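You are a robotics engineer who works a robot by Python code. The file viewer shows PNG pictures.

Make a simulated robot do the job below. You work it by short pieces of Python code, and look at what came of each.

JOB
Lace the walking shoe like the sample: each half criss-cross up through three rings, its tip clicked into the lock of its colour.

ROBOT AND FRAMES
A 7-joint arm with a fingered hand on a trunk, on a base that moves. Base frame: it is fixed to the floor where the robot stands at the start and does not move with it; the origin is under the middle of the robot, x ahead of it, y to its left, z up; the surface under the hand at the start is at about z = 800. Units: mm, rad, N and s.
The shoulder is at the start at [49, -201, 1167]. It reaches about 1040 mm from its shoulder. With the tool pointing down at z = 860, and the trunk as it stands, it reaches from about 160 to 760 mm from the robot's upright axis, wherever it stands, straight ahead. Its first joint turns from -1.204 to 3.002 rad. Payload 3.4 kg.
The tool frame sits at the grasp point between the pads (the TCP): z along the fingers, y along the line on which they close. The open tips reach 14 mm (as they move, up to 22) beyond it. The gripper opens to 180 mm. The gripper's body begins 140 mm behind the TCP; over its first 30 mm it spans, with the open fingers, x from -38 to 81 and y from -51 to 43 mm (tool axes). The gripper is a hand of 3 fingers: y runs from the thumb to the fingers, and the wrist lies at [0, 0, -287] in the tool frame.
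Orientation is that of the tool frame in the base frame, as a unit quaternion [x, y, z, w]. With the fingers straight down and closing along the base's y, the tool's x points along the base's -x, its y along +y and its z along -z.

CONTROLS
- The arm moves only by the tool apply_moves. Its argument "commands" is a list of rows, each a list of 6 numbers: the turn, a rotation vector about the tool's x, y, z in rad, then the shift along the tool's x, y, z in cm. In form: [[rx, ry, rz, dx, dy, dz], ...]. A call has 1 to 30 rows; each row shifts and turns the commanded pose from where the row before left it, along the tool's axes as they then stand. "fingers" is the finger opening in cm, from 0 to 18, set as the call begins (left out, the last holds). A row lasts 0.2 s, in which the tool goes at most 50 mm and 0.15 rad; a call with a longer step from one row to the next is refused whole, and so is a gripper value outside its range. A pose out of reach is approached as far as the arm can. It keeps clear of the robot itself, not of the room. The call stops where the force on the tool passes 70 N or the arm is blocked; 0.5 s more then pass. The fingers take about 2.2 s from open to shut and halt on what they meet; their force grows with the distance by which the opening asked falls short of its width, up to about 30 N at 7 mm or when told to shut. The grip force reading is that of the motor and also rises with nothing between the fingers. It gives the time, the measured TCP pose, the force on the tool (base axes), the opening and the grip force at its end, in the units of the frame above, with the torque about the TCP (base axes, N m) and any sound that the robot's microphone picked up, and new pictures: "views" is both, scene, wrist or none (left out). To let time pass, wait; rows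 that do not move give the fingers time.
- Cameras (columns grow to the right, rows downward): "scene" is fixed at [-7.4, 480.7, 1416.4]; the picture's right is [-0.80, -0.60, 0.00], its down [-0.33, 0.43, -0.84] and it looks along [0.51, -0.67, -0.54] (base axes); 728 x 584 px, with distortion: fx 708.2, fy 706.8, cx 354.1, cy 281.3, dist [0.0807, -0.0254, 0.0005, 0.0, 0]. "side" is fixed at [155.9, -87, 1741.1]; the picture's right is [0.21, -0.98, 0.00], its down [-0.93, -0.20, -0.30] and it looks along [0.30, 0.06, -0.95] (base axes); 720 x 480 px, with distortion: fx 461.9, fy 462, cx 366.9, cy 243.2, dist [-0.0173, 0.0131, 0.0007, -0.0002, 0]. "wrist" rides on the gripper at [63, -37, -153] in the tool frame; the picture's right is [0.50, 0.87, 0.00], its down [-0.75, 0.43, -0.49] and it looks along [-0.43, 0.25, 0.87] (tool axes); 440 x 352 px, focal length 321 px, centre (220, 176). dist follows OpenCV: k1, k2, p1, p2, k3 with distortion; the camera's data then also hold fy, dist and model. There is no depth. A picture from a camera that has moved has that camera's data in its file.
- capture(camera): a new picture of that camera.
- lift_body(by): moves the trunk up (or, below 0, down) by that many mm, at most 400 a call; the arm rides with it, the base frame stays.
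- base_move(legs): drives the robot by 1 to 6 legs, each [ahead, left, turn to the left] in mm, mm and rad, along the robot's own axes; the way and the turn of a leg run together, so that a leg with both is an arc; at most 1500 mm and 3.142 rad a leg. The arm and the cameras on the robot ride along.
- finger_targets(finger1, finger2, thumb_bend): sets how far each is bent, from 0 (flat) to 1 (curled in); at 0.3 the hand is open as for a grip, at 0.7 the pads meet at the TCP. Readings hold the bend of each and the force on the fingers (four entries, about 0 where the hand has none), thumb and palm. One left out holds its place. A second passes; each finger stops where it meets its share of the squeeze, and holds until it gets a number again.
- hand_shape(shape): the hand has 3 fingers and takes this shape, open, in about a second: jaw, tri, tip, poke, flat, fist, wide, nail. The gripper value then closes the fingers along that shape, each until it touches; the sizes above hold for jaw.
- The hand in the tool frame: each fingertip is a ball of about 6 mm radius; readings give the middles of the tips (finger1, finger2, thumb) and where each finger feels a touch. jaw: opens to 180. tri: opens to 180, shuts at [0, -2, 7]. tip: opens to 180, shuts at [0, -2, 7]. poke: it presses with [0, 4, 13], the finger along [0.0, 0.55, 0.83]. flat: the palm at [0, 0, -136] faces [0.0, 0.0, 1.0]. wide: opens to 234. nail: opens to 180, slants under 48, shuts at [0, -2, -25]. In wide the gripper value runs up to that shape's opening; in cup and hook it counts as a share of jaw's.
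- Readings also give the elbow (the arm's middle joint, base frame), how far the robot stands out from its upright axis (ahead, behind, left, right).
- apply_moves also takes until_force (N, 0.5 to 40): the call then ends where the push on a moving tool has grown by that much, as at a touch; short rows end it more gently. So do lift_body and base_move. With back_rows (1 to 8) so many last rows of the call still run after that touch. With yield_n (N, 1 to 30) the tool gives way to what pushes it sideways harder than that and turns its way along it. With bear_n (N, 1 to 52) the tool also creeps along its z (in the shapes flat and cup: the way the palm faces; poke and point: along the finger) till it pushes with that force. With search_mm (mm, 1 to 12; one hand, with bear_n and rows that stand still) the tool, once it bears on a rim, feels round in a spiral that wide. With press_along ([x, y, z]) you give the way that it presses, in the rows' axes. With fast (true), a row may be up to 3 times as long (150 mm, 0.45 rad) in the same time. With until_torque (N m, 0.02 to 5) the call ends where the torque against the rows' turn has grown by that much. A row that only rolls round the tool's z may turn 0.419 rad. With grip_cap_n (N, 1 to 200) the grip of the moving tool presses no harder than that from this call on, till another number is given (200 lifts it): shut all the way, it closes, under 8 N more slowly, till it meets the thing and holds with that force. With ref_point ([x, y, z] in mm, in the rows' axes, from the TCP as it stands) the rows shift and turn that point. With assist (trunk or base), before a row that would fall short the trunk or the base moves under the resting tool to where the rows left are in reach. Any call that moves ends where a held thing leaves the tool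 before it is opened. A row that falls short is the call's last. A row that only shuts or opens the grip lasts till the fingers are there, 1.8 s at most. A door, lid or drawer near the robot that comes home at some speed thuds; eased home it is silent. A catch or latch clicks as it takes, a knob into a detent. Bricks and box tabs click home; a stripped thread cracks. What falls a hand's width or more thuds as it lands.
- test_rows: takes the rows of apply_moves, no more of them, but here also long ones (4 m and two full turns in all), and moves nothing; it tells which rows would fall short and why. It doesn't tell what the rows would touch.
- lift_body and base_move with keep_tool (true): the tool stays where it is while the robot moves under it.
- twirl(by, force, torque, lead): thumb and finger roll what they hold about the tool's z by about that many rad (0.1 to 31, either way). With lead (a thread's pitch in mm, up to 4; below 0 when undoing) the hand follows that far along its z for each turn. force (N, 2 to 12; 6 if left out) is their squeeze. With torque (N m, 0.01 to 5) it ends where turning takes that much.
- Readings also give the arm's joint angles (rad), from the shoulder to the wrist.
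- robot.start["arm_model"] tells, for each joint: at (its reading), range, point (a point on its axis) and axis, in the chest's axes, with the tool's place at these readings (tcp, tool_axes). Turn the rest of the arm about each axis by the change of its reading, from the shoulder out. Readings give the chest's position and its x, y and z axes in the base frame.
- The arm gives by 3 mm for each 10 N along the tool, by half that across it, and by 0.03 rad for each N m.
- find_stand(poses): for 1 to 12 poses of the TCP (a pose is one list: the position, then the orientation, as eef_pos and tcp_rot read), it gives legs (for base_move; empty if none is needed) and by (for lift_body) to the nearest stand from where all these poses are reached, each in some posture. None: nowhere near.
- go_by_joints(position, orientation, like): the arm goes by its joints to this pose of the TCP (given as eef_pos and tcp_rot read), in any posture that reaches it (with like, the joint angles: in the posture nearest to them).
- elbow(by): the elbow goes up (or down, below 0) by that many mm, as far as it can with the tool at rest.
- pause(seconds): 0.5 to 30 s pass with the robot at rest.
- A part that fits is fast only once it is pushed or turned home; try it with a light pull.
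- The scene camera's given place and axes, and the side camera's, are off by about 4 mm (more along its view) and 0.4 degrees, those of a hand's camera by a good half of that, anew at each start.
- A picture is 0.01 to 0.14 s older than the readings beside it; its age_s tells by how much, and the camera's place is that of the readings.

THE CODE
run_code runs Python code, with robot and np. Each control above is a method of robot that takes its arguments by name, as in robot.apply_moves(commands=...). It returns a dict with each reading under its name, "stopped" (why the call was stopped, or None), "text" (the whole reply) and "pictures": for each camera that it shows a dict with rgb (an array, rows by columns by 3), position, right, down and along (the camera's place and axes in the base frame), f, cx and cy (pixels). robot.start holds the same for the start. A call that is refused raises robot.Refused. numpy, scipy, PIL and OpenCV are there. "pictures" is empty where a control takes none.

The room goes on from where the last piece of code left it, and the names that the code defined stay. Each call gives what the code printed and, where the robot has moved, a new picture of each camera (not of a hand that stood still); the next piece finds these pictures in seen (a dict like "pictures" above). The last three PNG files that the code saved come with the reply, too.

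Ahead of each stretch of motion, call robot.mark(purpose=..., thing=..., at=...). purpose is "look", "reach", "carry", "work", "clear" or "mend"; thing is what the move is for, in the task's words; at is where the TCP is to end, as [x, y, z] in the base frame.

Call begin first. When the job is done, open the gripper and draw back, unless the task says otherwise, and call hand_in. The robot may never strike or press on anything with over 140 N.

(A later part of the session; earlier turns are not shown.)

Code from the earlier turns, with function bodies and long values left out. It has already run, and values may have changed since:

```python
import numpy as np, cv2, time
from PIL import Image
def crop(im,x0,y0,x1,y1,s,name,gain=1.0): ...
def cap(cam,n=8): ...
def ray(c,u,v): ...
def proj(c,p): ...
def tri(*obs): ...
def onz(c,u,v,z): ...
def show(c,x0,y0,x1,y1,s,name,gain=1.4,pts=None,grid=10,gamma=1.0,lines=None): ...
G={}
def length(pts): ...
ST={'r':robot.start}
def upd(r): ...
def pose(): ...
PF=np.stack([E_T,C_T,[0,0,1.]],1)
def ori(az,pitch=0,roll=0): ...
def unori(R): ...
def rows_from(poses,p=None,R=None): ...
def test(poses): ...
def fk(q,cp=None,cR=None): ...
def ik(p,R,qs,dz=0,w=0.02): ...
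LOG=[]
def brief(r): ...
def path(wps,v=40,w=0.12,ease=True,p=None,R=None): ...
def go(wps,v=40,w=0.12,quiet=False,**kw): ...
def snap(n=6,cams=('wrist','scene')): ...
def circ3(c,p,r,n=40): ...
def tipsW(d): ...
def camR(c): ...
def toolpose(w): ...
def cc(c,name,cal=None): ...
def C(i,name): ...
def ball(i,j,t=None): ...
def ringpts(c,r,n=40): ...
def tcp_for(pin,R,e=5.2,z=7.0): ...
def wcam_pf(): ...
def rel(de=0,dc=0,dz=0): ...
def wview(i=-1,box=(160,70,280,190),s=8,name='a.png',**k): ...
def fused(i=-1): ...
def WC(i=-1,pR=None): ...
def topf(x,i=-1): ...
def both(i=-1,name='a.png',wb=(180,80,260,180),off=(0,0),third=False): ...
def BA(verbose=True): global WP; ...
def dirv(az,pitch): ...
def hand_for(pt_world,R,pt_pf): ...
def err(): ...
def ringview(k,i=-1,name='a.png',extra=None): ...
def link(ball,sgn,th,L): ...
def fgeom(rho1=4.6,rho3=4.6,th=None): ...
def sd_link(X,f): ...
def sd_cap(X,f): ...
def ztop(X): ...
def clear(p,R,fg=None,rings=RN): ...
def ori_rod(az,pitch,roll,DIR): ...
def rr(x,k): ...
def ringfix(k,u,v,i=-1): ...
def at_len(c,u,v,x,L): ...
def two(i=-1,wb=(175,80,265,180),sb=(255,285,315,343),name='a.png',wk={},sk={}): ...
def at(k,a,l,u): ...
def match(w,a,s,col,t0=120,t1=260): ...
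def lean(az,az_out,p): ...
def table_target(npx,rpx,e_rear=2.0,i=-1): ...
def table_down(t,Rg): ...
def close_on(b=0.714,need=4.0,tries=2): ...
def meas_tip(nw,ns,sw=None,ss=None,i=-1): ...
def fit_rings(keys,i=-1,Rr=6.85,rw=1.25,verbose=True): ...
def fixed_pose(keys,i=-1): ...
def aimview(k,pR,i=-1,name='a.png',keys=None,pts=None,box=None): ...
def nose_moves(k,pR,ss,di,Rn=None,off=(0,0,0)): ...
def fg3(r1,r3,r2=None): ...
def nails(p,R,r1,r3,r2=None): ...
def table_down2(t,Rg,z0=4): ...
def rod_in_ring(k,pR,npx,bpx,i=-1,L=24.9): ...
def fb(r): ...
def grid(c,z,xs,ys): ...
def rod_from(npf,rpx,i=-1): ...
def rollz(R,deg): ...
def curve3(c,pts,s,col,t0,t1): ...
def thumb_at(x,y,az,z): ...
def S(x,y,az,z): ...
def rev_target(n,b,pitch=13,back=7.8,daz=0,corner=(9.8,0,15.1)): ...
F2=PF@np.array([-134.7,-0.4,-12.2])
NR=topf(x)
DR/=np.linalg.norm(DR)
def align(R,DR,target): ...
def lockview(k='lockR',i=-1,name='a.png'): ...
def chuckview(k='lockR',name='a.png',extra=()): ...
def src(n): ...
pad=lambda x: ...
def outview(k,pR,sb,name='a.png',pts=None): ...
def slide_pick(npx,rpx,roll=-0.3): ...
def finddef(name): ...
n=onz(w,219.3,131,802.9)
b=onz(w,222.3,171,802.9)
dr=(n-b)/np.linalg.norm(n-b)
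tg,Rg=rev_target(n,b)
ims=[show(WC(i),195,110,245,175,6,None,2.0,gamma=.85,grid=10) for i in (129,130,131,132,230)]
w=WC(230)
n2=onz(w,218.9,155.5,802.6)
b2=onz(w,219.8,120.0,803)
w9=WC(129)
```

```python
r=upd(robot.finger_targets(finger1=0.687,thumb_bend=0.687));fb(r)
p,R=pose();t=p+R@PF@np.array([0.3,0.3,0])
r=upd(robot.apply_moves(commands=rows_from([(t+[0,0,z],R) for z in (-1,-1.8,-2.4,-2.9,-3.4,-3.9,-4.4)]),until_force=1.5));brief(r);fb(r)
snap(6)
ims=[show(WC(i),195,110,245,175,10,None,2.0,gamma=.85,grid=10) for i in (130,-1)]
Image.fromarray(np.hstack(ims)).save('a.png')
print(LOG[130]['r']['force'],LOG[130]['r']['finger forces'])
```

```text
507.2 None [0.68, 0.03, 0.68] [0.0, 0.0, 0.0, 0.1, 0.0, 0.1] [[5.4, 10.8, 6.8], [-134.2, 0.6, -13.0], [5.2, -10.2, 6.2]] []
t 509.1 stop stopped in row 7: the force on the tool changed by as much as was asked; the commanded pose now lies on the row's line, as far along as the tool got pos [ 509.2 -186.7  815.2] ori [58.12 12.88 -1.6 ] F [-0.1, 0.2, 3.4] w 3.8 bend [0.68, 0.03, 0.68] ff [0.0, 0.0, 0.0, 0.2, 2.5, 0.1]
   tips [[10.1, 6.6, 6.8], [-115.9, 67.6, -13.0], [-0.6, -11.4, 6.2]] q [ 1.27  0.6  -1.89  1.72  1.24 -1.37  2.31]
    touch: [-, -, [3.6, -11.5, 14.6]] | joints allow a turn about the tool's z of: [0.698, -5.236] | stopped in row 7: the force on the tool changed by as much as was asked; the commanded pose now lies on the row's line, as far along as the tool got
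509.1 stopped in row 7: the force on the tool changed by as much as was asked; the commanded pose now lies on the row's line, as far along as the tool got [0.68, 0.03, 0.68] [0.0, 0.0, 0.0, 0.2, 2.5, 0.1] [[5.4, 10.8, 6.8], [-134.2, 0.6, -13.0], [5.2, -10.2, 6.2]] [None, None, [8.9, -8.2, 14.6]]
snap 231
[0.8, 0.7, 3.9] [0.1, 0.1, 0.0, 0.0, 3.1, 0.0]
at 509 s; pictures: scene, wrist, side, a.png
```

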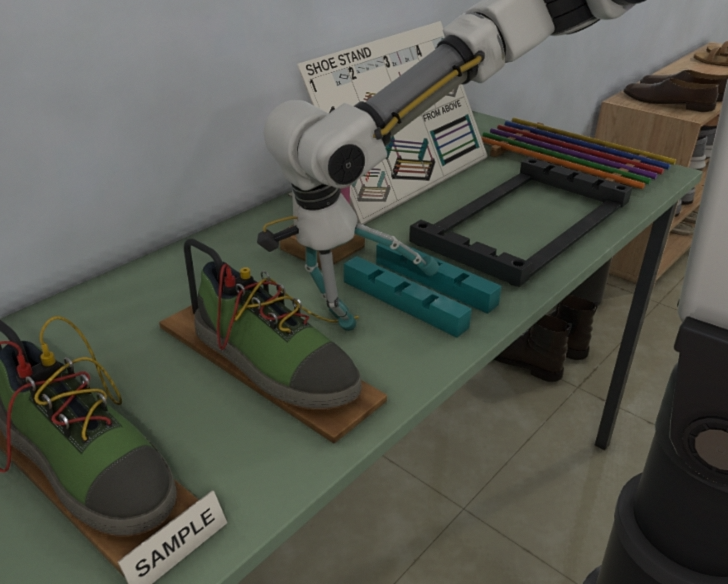

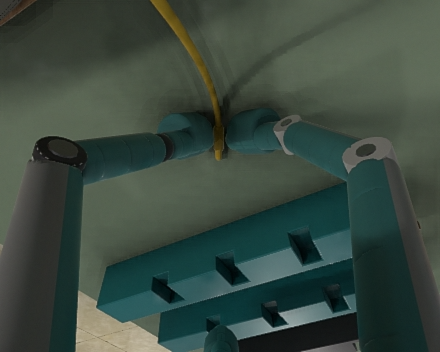

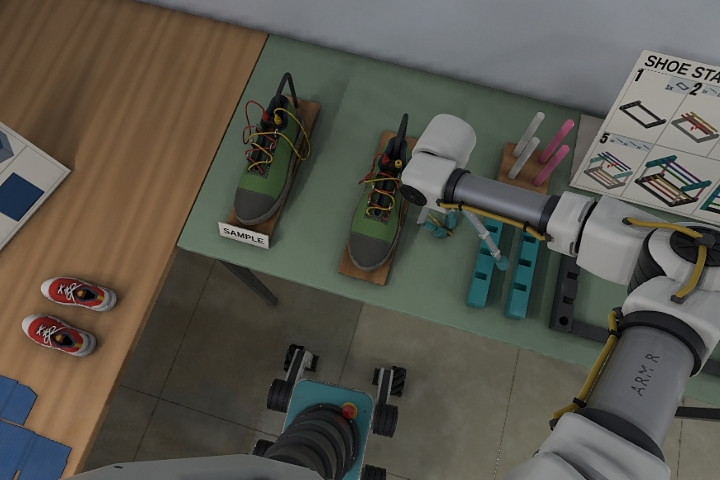

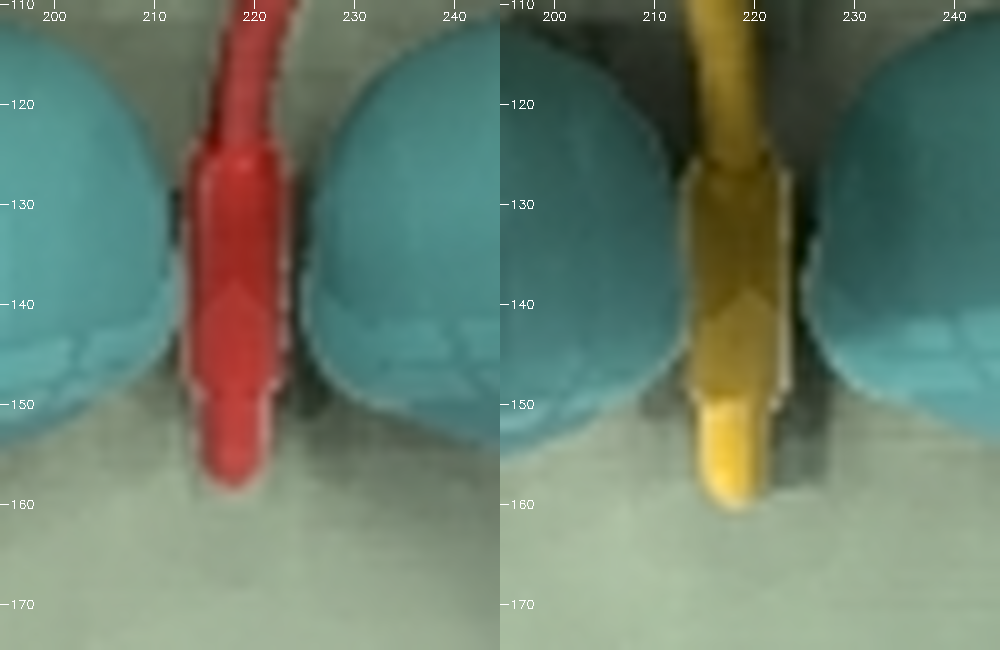

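```python
p,R=pose();eh=np.array([np.cos(np.radians(58)),np.sin(np.radians(58)),0])
t=p+[0,0,0.7]-0.9*eh
r=upd(robot.apply_moves(commands=rows_from([(t,R)]*2)));fb(r);print(r['force'])
r=upd(robot.finger_targets(finger1=0.715,thumb_bend=0.715));fb(r)
snap(6)
ims=[show(WC(i),195,110,245,175,10,None,2.0,gamma=.85,grid=10) for i in (131,-1)]
Image.fromarray(np.hstack(ims)).save('a.png')
fb(LOG[131]['r'])
```

```text
510.2 None [0.68, 0.03, 0.68] [0.0, 0.0, 0.0, 0.0, 0.1, 0.0] [[5.4, 10.8, 6.8], [-134.2, 0.6, -13.0], [4.3, -8.6, 6.5]] []
[-0.5, 0.5, 0.0]
511.3 None [0.7, 0.03, 0.7] [5.0, 0.0, 0.0, 0.0, 6.1, 0.0] [[0.8, 5.9, 5.8], [-134.2, 0.6, -13.0], [2.4, -3.8, 7.1]] [[3.8, 2.0, 13.5], None, [4.9, -1.3, 12.0]]
snap 232
310.1 None [0.71, 0.03, 0.71] [4.8, 0.0, 0.0, 0.0, 4.9, 0.0] [[2.2, 4.6, 5.5], [-134.7, -0.4, -12.2], [1.8, -3.7, 5.6]] [[3.5, 2.9, 13.7], None, [4.3, -2.3, 11.4]]
at 511 s; pictures: scene, wrist, side, a.png
```

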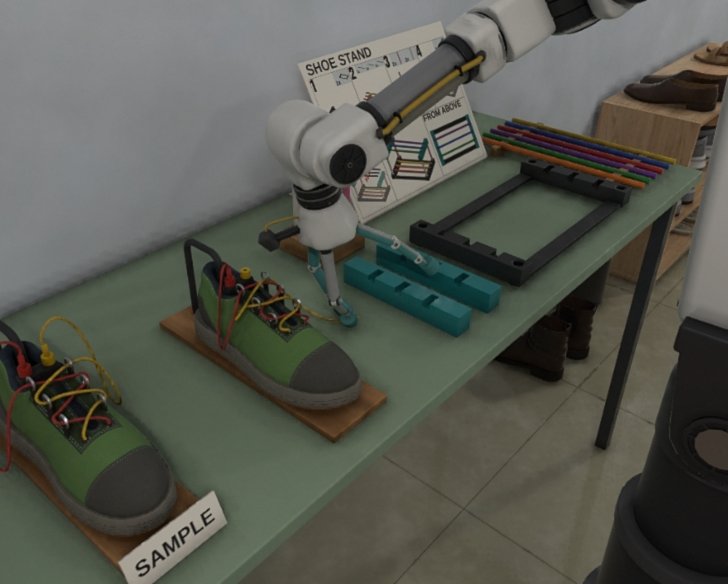

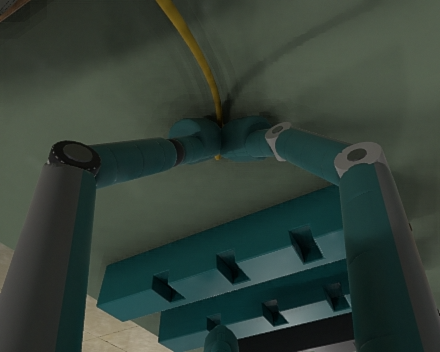

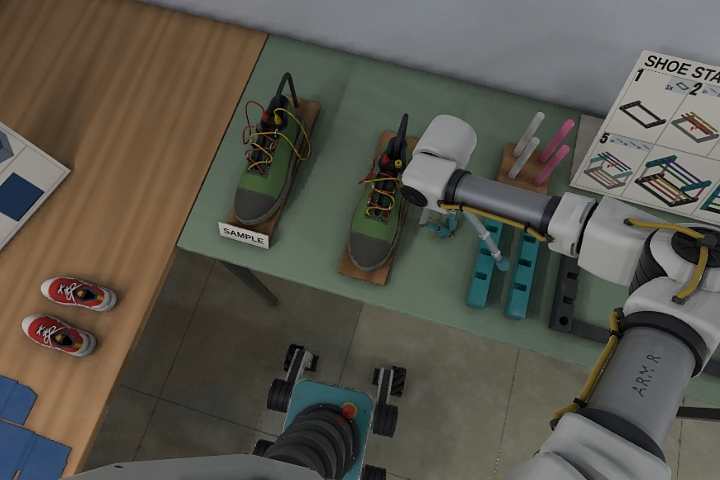

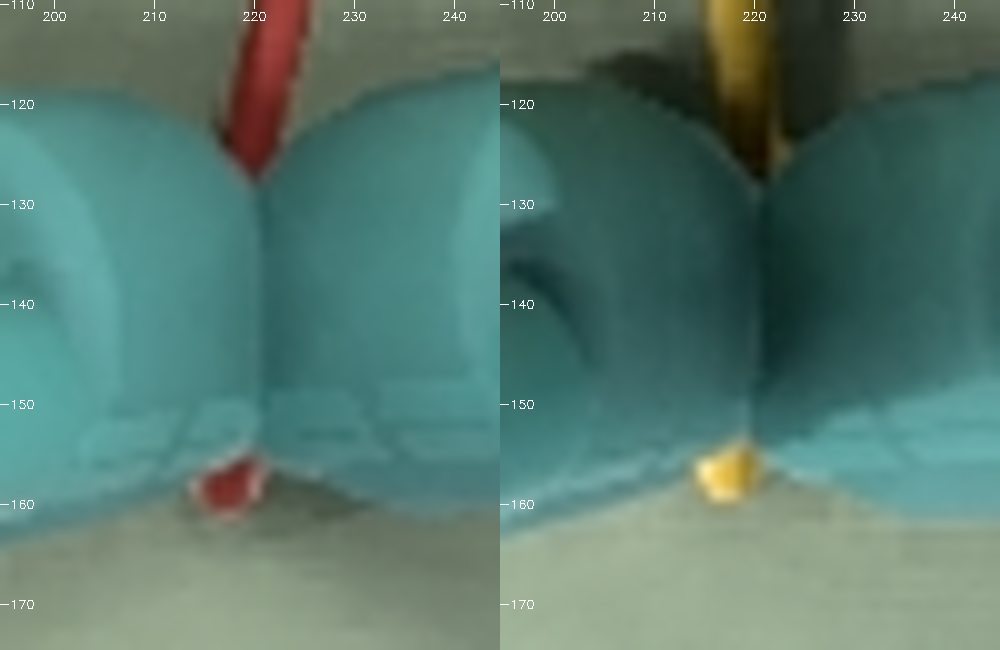

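```python
p,R=pose()
E=np.array([526,-270,1003.])
robot.mark(purpose='work',thing='yellow half, draw the slack through',at=[530,-290,1025])
r=go([(p+[0,0,6],R),(p+[1,-3,32],ori(60,11,-1)),(np.array([516,-222,910.]),ori(68,8)),(E,ori(77,5))],16,0.1);fb(r)
snap(8)
print('dist',np.linalg.norm(pose()[0]-G['R3']))
s=C(-1,'scene')
a=show(WC(-1),195,110,245,175,10,None,2.0,gamma=.85,grid=10);b_=show(s,205,240,335,350,650/110,None,1.7,gamma=.9)
Image.fromarray(np.hstack([a[:650],b_[:650]])).save('a.png')
sd=cc(cap('side',8),'side');show(sd,345,140,435,235,9,'b.png',1.6,grid=10);
```

```text
t 514.6 stop None pos [ 525.5 -270.7 1003.2] ori [77.07  5.02 -0.15] F [-0.6, -0.1, 0.4] w 0.3 bend [0.71, 0.03, 0.7] ff [4.8, 0.0, 0.0, 0.0, 5.7, 0.0]
   tips [[3.1, 2.5, 5.2], [-115.9, 67.6, -13.0], [0.4, -4.5, 8.4]] q [ 1.54  0.95 -1.74  2.    1.44 -1.49  1.81]
    touch: [[3.8, -0.9, 12.5], -, [3.0, -4.9, 13.2]] | joints allow a turn about the tool's z of: [1.222, -4.712]
514.6 None [0.71, 0.03, 0.7] [4.8, 0.0, 0.0, 0.0, 5.7, 0.0] [[1.4, 3.7, 5.2], [-134.2, 0.6, -13.0], [2.6, -3.7, 8.4]] [[3.7, 1.1, 12.5], None, [5.0, -2.7, 13.2]]
snap 233
dist 223.68138949394168
at 515 s; pictures: scene, wrist, side, a.png, b.png
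```

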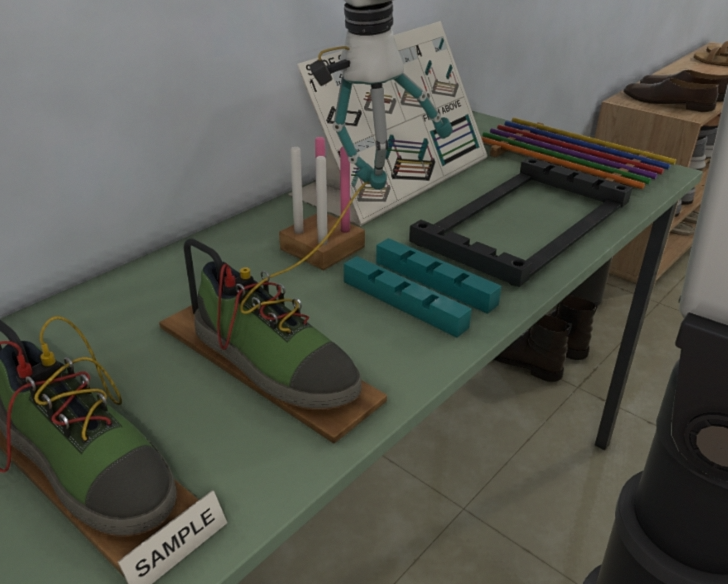

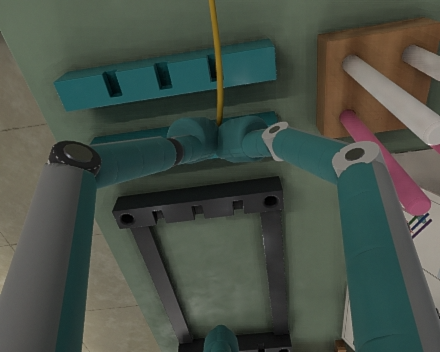

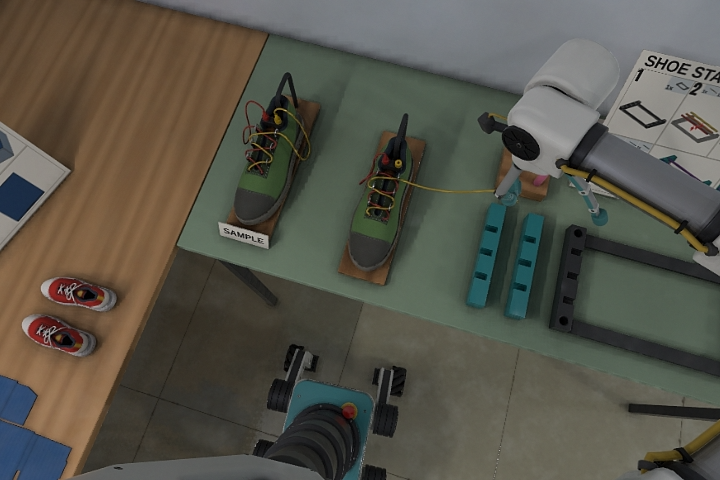

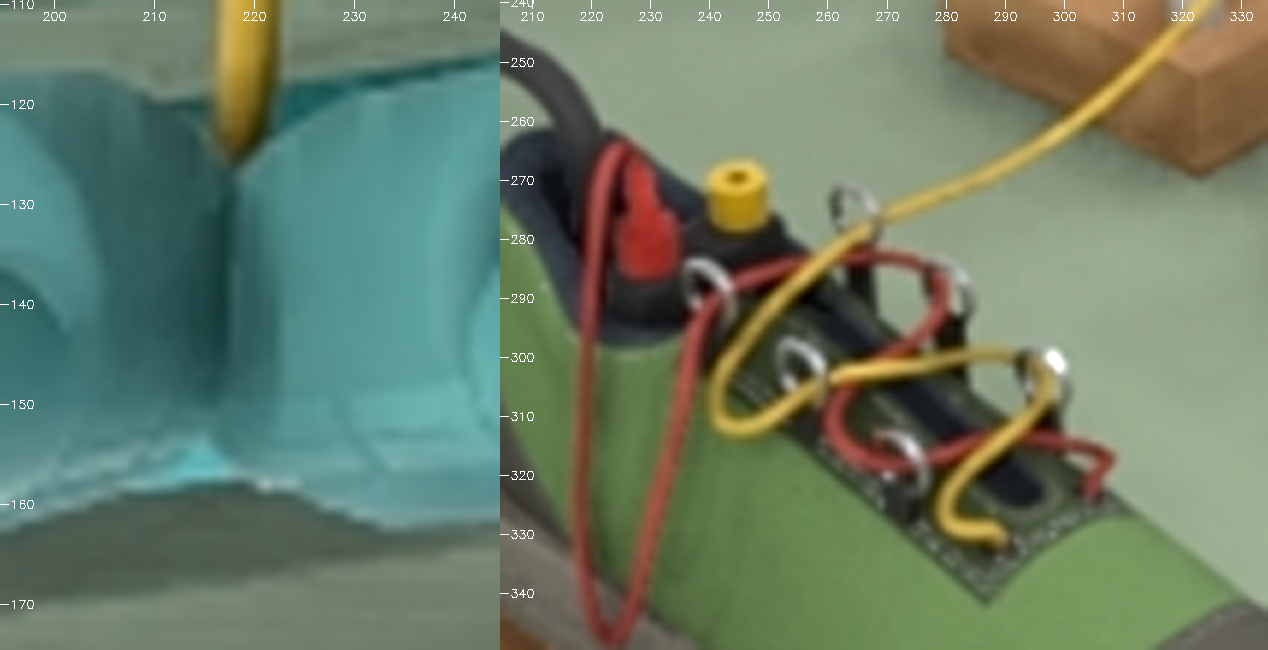

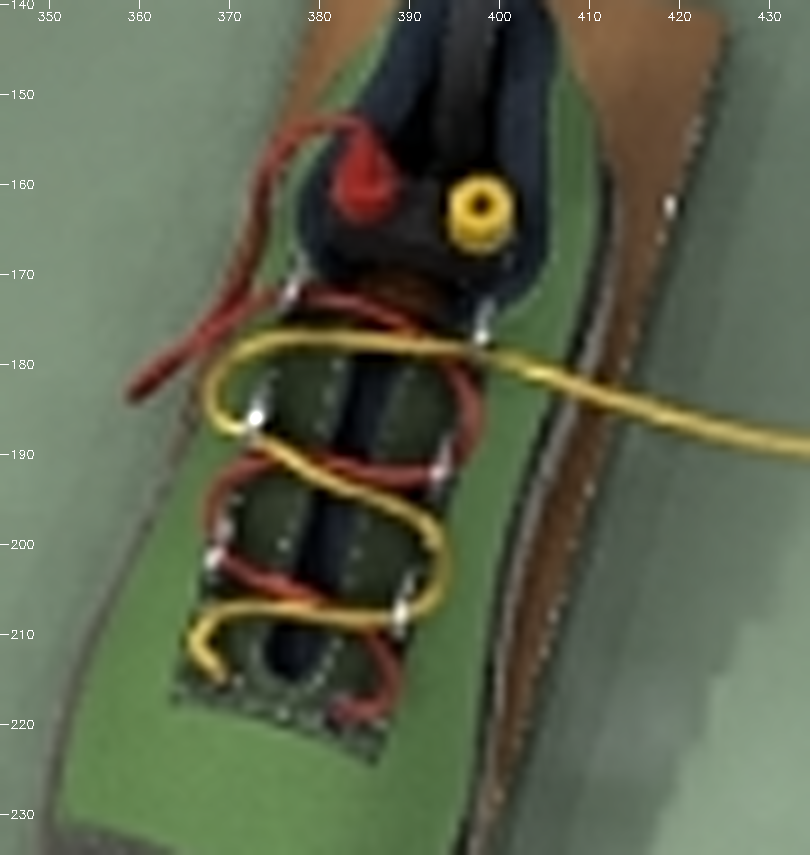

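```python
snap(24)
p,R=fused();s=C(-1,'scene');x=p+R@PF@NR;u,v=proj(s,x).astype(int)
P=np.array([x,x-25*R@PF@DR,p])
a=show(s,u-36,v-30,u+20,v+20,14,None,1.7,gamma=.9,grid=5,pts=proj(s,P))
sd=cc(cap('side',24),'side');u,v=proj(sd,x).astype(int)
b_=show(sd,u-32,v-25,u+18,v+25,14,None,1.7,gamma=.9,grid=5,pts=proj(sd,P))
Image.fromarray(np.hstack([a,b_])).save('a.png')
show(WC(-1),190,100,250,175,12,'b.png',2.6,gamma=.8,grid=5);
print(ST['r']['text'])
```

```text
snap 234
clock: 514.6
eef_pos: [525.5, -270.7, 1003.2]
tcp_rot: [0.916, 0.399, -0.025, 0.036]
force: [-0.6, -0.1, 0.4]
ft_torque: [0.02, -0.02, 0.01]
grip_width: 0.3
gripper_force: 5.7
shape: fingers
bend: [0.71, 0.03, 0.7]
finger forces: [4.8, 0.0, 0.0, 0.0, 5.7, 0.0]
fingertips: [[3.1, 2.5, 5.2], [-115.9, 67.6, -13.0], [0.4, -4.5, 8.4]]
touch: [[3.8, -0.9, 12.5], -, [3.0, -4.9, 13.2]]
joint angles: [1.543, 0.951, -1.744, 2.0, 1.44, -1.485, 1.81]
elbow: [269.3, -495.3, 1354.3]
joints allow a turn about the tool's z of: [1.222, -4.712]
trunk travel left (down, up): [-471.0, 71.0]
robot x, y, heading: [-0.8, -0.8, -0.0]
stands out: [587.0, 256.0, 239.0, 577.0]
chest position: [4.1, -6.7, 1366.2]
chest axes: [[1.0, 0.0001, -0.0052], [0.0, 1.0, 0.0046], [0.0052, -0.0046, 1.0]]
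at 515 s; pictures: a.png, b.png
```

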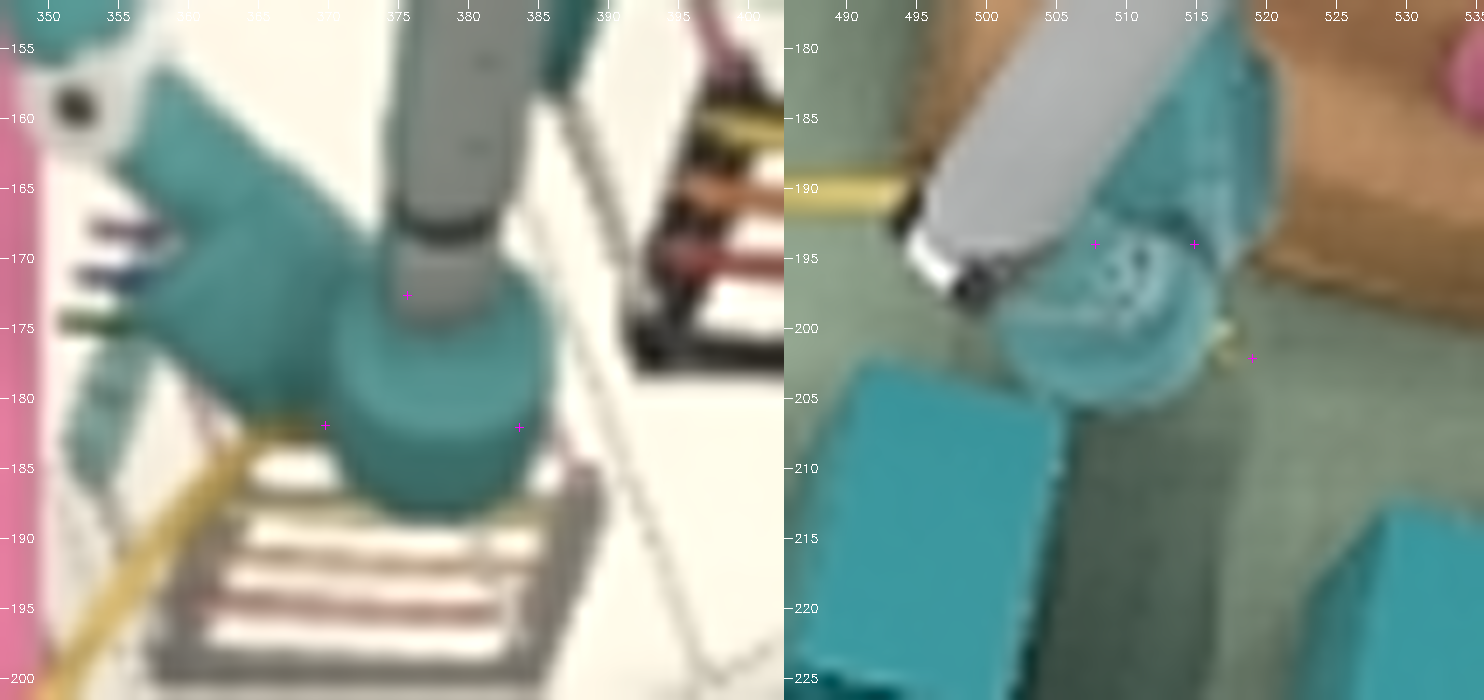

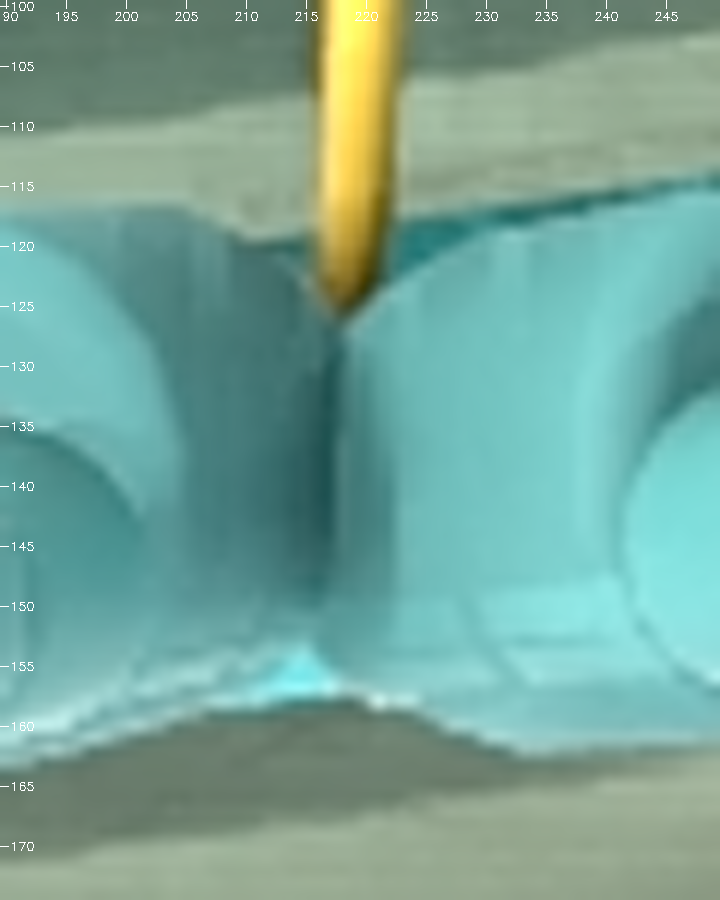

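```python
a=show(sd,235,90,325,185,8,None,1.6,grid=10);b_=show(sd,345,140,435,235,8,None,1.6,grid=10)
Image.fromarray(np.hstack([a,b_])).save('a.png')
a=show(s,0,310,130,445,6,None,1.6,grid=10);b_=show(s,200,235,330,370,6,None,1.6,grid=10)
Image.fromarray(np.hstack([a,b_])).save('b.png')
for px in ((517.5,201.2),):
    for z in (12,16,20,24):
        x_=onz(sd,*px,p[2]-z);print(z,topf(x_).round(1),proj(WC(-1),x_).round(1),proj(s,x_).round(1))
print('thumb tip px',proj(sd,p+R@np.array(ST['r']['fingertips'][2])),proj(sd,G['lockY']))
```

```text
12 [-9.4 -4.5 12.9] [211.4 158.9] [383.1 179.5]
16 [-9.6 -2.4 16.9] [215.1 156.2] [382.3 181.4]
20 [-9.8 -0.3 20.9] [218.7 153.6] [381.5 183.4]
24 [-10.1   1.9  25. ] [222.2 151.1] [380.8 185.3]
thumb tip px [511.58 197.27] [397.82 162.84]
at 515 s; pictures: a.png, b.png
```

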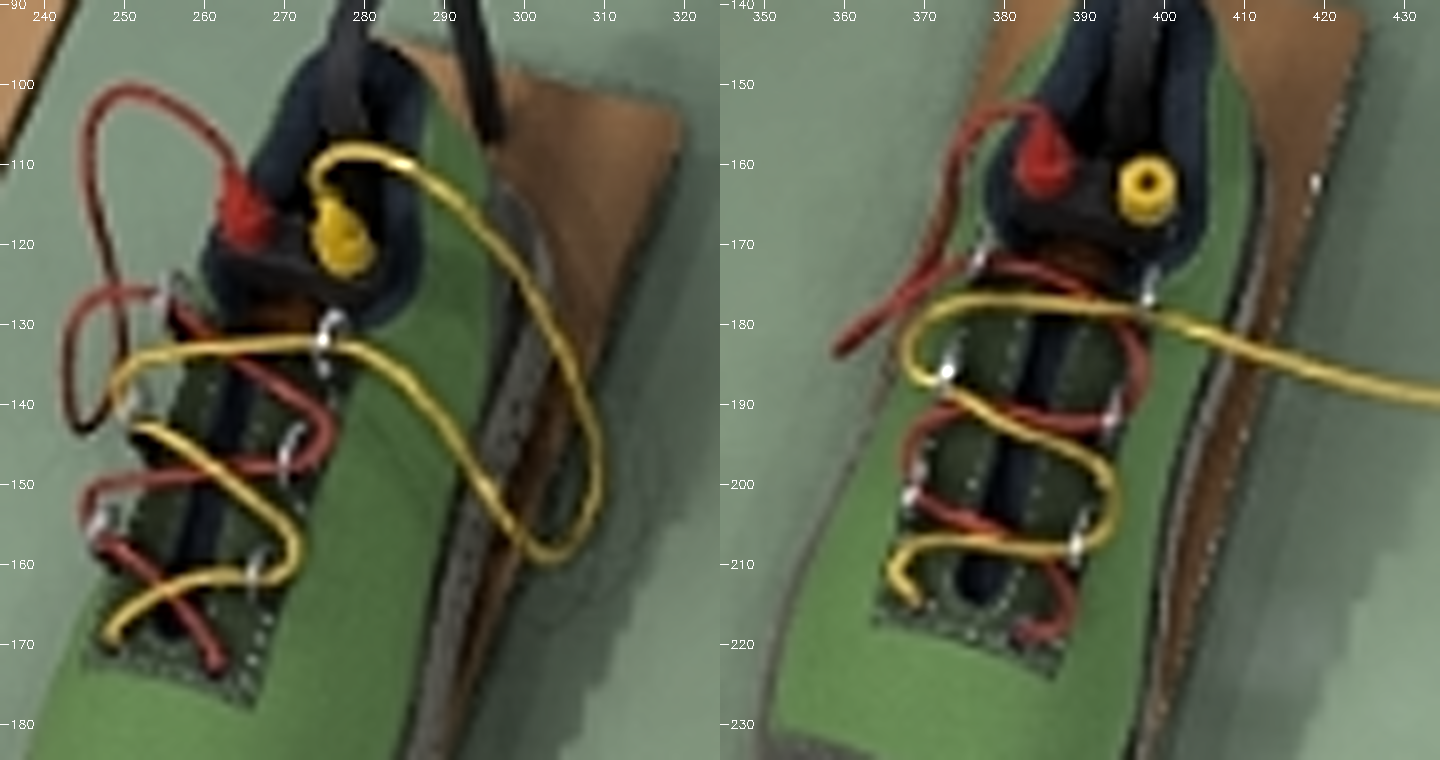

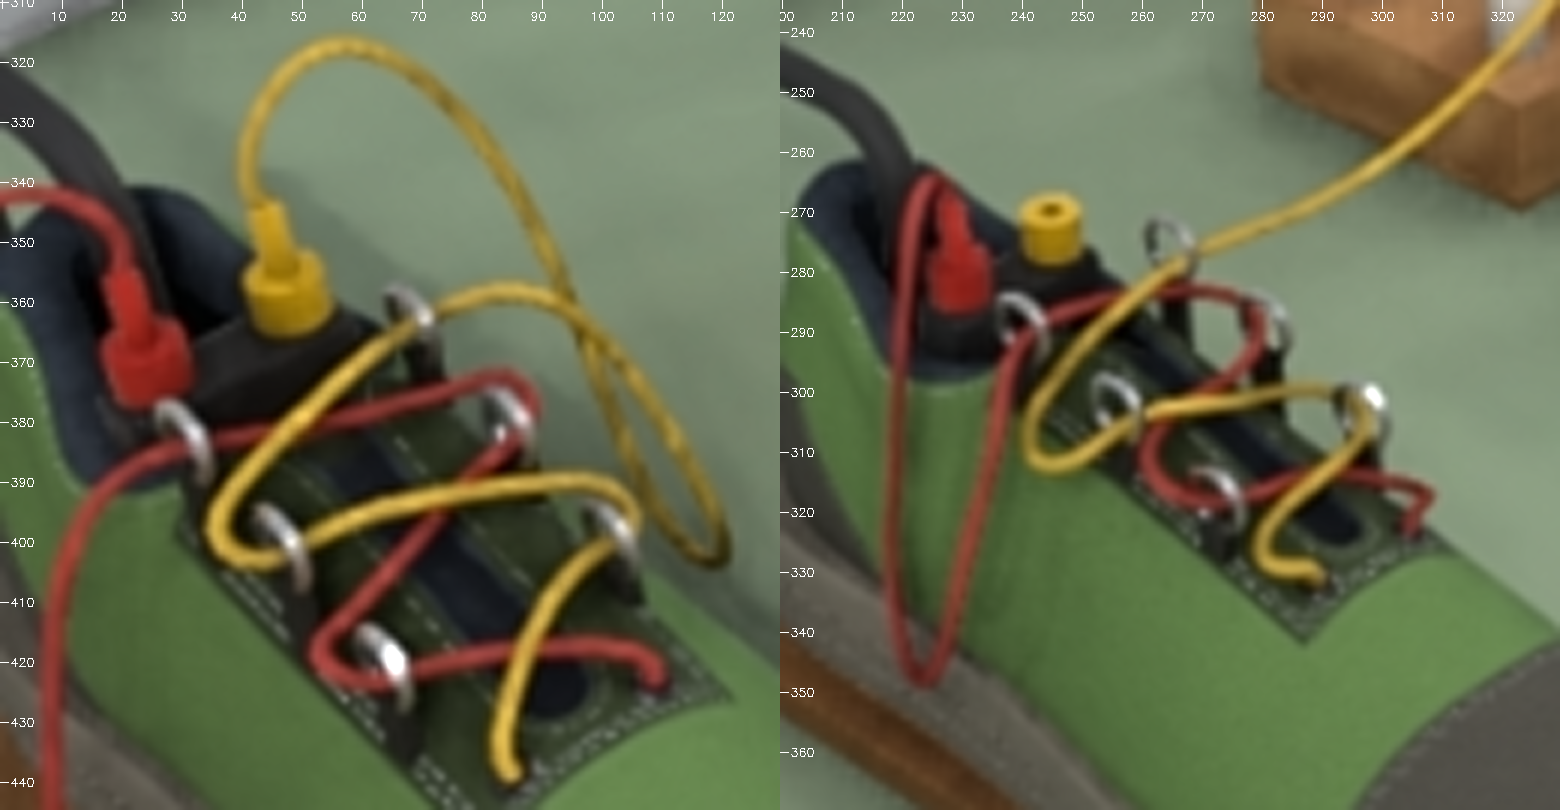

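```python
p,R=pose()
robot.mark(purpose='work',thing='yellow half, draw the slack through',at=[530,-284,1012])
r=go([(np.array([530,-284,1012.]),ori(78,3))],7,0.1,quiet=True);fb(r)
NRy=np.array([-10.5,-1.5,21.])
wps=[(np.array([548,-255,1035.]),ori(82,-12)),(np.array([563,-190,1030.]),ori(87,-35)),(np.array([569,-125,1003.]),ori(92,-54)),hand_for(G['lockY']+[-9,-16,42],ori(94,-60,-6),NRy)]
for q,Q in path(wps,20,0.11): print(q.round(0),unori(Q).round(0),'dR3',np.linalg.norm(q-G['R3']).round(0),'f2',(q+Q@F2).round(0))
test(wps)
snap(8)
a=show(WC(-1),195,110,245,175,10,None,2.0,gamma=.85,grid=10);b_=show(C(-1,'scene'),205,240,335,350,650/110,None,1.7,gamma=.9)
Image.fromarray(np.hstack([a[:650],b_[:650]])).save('a.png')
```

```text
516.3 None [0.71, 0.03, 0.7] [4.7, 0.0, 0.0, 0.1, 5.7, 0.1] [[1.4, 3.7, 5.2], [-134.2, 0.6, -13.0], [2.6, -3.7, 8.4]] [[3.2, 1.3, 11.8], None, [5.1, -3.3, 13.1]]
[ 534. -277. 1016.] [79. -0.  0.] dR3 233.0 f2 [ 508. -409. 1028.]
[ 541. -266. 1026.] [80. -6.  0.] dR3 227.0 f2 [ 518. -399. 1023.]
[ 548. -255. 1035.] [ 82. -12.   0.] dR3 221.0 f2 [ 529. -387. 1018.]
[ 552. -237. 1034.] [ 83. -18.   0.] dR3 206.0 f2 [ 536. -368. 1003.]
[ 556. -220. 1032.] [ 85. -24.   0.] dR3 191.0 f2 [ 544. -347.  988.]
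[ 560. -203. 1031.] [ 86. -30.   0.] dR3 177.0 f2 [ 551. -325.  973.]
[ 563. -186. 1028.] [ 87. -36.   0.] dR3 162.0 f2 [ 558. -301.  958.]
[ 565. -168. 1021.] [ 89. -42.   0.] dR3 143.0 f2 [ 562. -276.  940.]
[ 567. -149. 1013.] [ 90. -47.   0.] dR3 125.0 f2 [ 566. -250.  923.]
[ 568. -131. 1006.] [ 91. -52.   0.] dR3 108.0 f2 [ 570. -224.  907.]
[ 570. -113.  998.] [ 92. -56.  -2.] dR3 92.0 f2 [ 573. -199.  893.]
[573. -96. 989.] [ 93. -59.  -4.] dR3 77.0 f2 [ 576. -176.  881.]
[574. -87. 985.] [ 94. -60.  -6.] dR3 70.0 f2 [ 578. -165.  875.]
every row is in reach
fingertips at the last pose, as now bent (base frame): [[578.0, -82.0, 985.0], [579.0, -166.0, 876.0], [571.0, -79.0, 984.0]]
snap 235
at 516 s; pictures: scene, wrist, side, a.png
```

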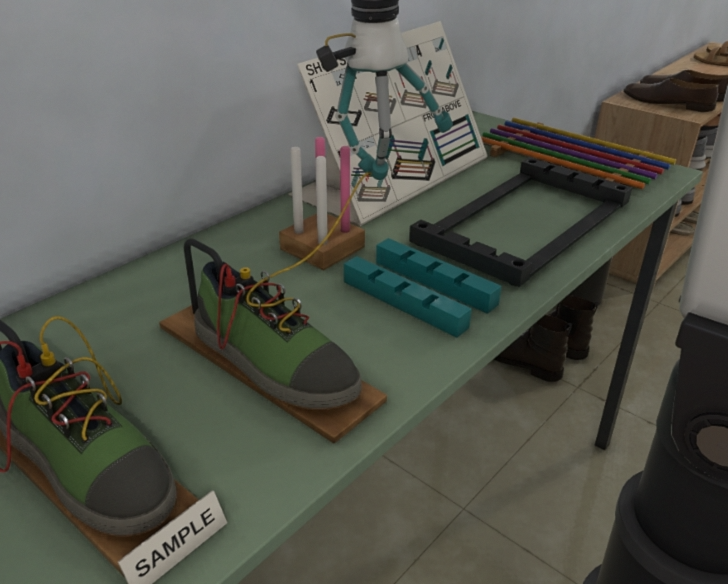

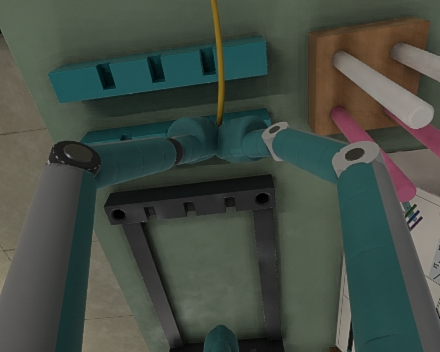

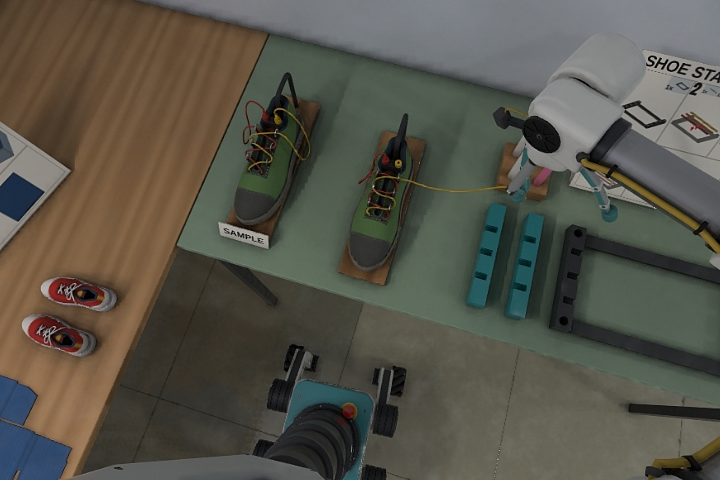

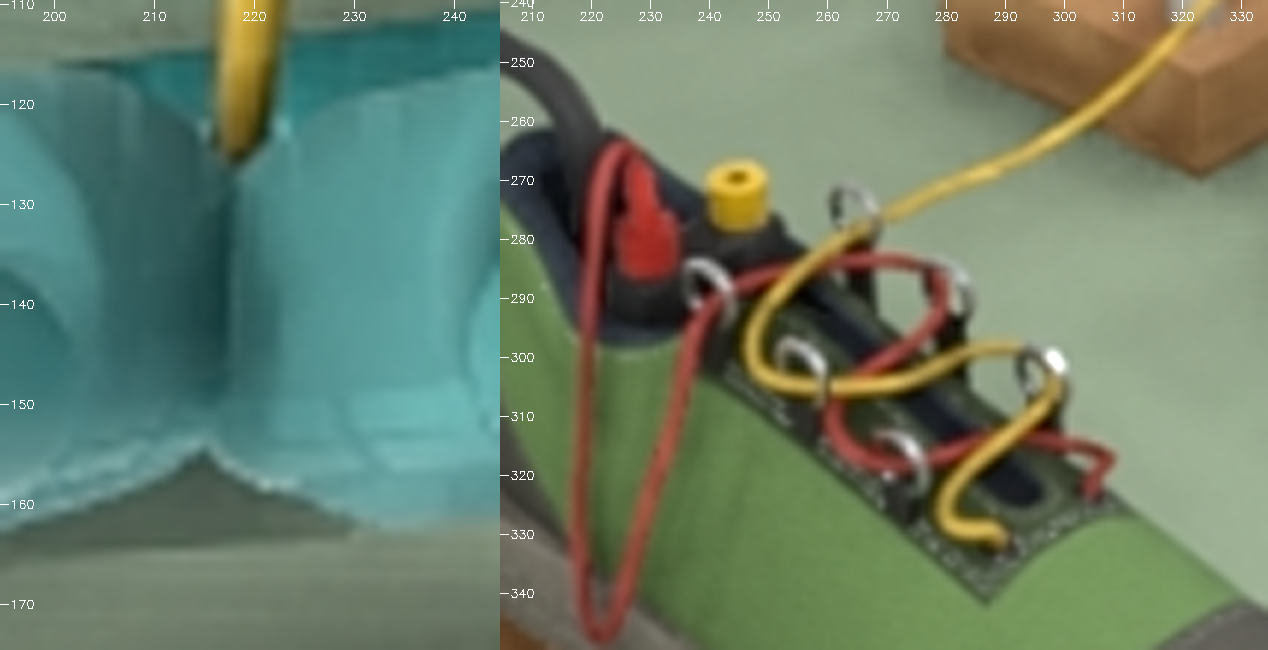

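```python
s=C(-1,'scene');sd=cc(cap('side',8),'side')
sd0=None
# dowel tops from the scene picture and the earlier free side view
tops=[tri((s,296,149),(sd,540.5,115.5))]
print(tops)
DW=[np.array([641,-283.]),np.array([690,-290.]),np.array([637,-335.]),np.array([686,-340.])]
def dowclear(q,Q):
    best=1e9
    for back,rad in ((140,55),(170,55),(200,48),(230,45),(260,50),(290,70),(330,70)):
        c_=q-Q[:,2]*back
        for d_ in DW:
            zz=min(c_[2],992);best=min(best,np.linalg.norm(c_-np.r_[d_,zz])-rad-7)
    return round(best)
wps=[(np.array([547,-255,1035.]),ori(80,-12)),(np.array([561,-190,1030.]),ori(82,-35)),(np.array([567,-125,1003.]),ori(84,-54)),hand_for(G['lockY']+[-10,-14,40],ori(84,-60,0),NRy)]
for q,Q in path(wps,20,0.11): print(q.round(0),unori(Q).round(0),dowclear(q,Q))
for az_,pi_ in ((84,-55),(84,-70),(78,-70),(92,-70)):
    q,Q=hand_for(G['lockY']+[0,0,-3],ori(az_,pi_),NRy);print(az_,pi_,q.round(0),dowclear(q,Q),(q+Q@F2).round(0))
test(wps)
```

```text
[(array([ 707.67, -304.66,  981.3 ]), [0.6, 0.6])]
[ 534. -276. 1016.] [78. -0.  0.] 134
[ 541. -265. 1026.] [79. -6.  0.] 139
[ 547. -253. 1035.] [ 80. -13.   0.] 143
[ 551. -236. 1034.] [ 81. -19.   0.] 137
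[ 555. -218. 1032.] [ 81. -25.   0.] 130
[ 559. -201. 1031.] [ 82. -31.   0.] 122
[ 562. -183. 1027.] [ 82. -37.   0.] 112
[ 563. -165. 1020.] [ 83. -42.   0.] 99
[ 565. -147. 1012.] [ 83. -48.   0.] 86
[ 567. -129. 1005.] [ 84. -53.   0.] 75
[ 569. -111.  996.] [ 84. -56.   0.] 69
[571. -94. 988.] [ 84. -59.   0.] 65
[573. -85. 983.] [ 84. -60.   0.] 63
84 -55 [583. -69. 941.] 53 [ 573. -156.  838.]
84 -70 [582. -74. 938.] 18 [ 576. -131.  815.]
78 -70 [581. -74. 938.] 45 [ 568. -130.  815.]
92 -70 [585. -74. 938.] -14 [ 586. -131.  815.]
every row is in reach
fingertips at the last pose, as now bent (base frame): [[578.0, -80.0, 982.0], [566.0, -163.0, 874.0], [570.0, -77.0, 982.0]]
at 516 s; pictures: scene, wrist, side
```

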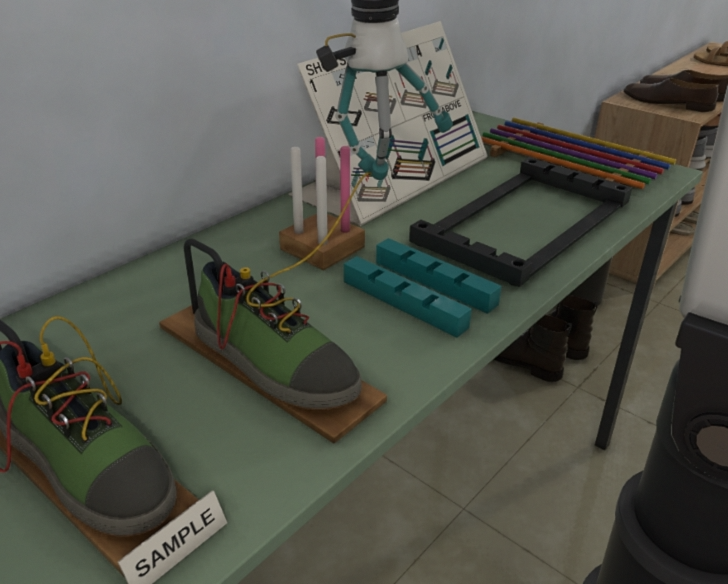

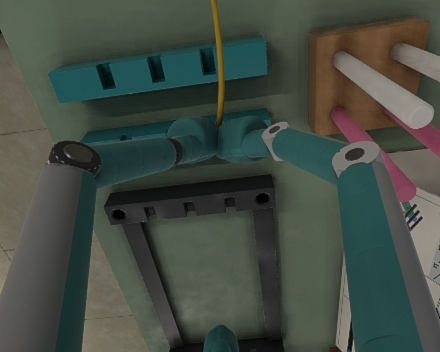

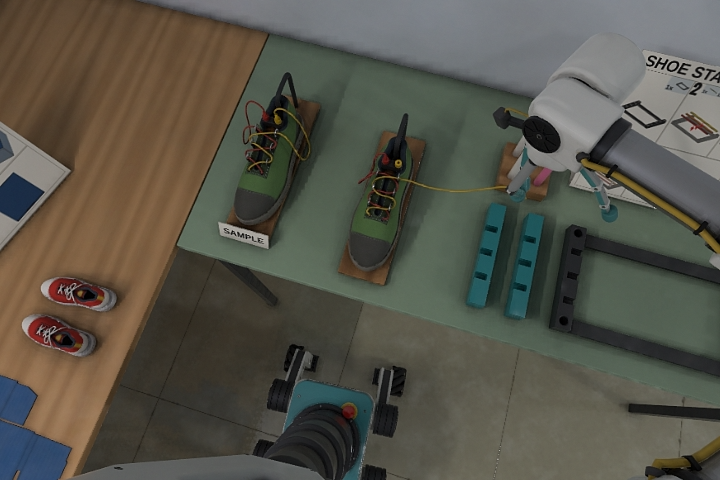

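```python
wps[-1]=hand_for(G['lockY']+[-10,-12,38],ori(83,-60,0),NRy)
robot.mark(purpose='carry',thing='yellow tip to the yellow lock',at=[583,-70,943])
r=go(wps,20,0.11);fb(r)
snap(24)
p,R=fused();s=C(-1,'scene');w=WC(-1);x=p+R@PF@NRy;u,v=proj(s,x).astype(int)
a=show(w,170,110,270,220,6,None,2.2,gamma=.8,pts=proj(w,np.array([G['lockR'],G['lockY'],x])))
b_=show(s,u-25,v-30,u+35,v+36,10,None,1.7,gamma=.9,grid=5,pts=proj(s,np.array([G['lockY'],x])))
Image.fromarray(np.hstack([a,b_])).save('a.png')
sd=cc(cap('side',24),'side');u,v=proj(sd,x).astype(int)
show(sd,u-30,v-25,u+30,v+45,12,'b.png',1.8,gamma=.85,grid=5,pts=proj(sd,np.array([G['lockY'],x])));
```

```text
t 519.4 stop None pos [573.9 -83.4 980.3] ori [ 83.06 -59.86  -0.29] F [0.1, -0.1, -0.9] w 0.3 bend [0.71, 0.03, 0.7] ff [4.7, 0.0, 0.0, 0.0, 6.0, 0.1]
   tips [[1.8, 2.1, 5.7], [-115.9, 67.6, -13.0], [0.4, -4.5, 8.4]] q [ 1.11  0.96 -1.41  1.69  2.26 -0.74  0.84]
    touch: [[2.3, -2.4, 12.0], -, [3.3, -5.1, 12.8]] | joints allow a turn about the tool's z of: [2.443, -4.014]
519.4 None [0.71, 0.03, 0.7] [4.7, 0.0, 0.0, 0.0, 6.0, 0.1] [[0.5, 2.7, 5.7], [-134.2, 0.6, -13.0], [2.6, -3.7, 8.4]] [[3.2, -0.9, 12.0], None, [5.4, -2.8, 12.8]]
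snap 236
at 520 s; pictures: scene, wrist, side, a.png, b.png
```

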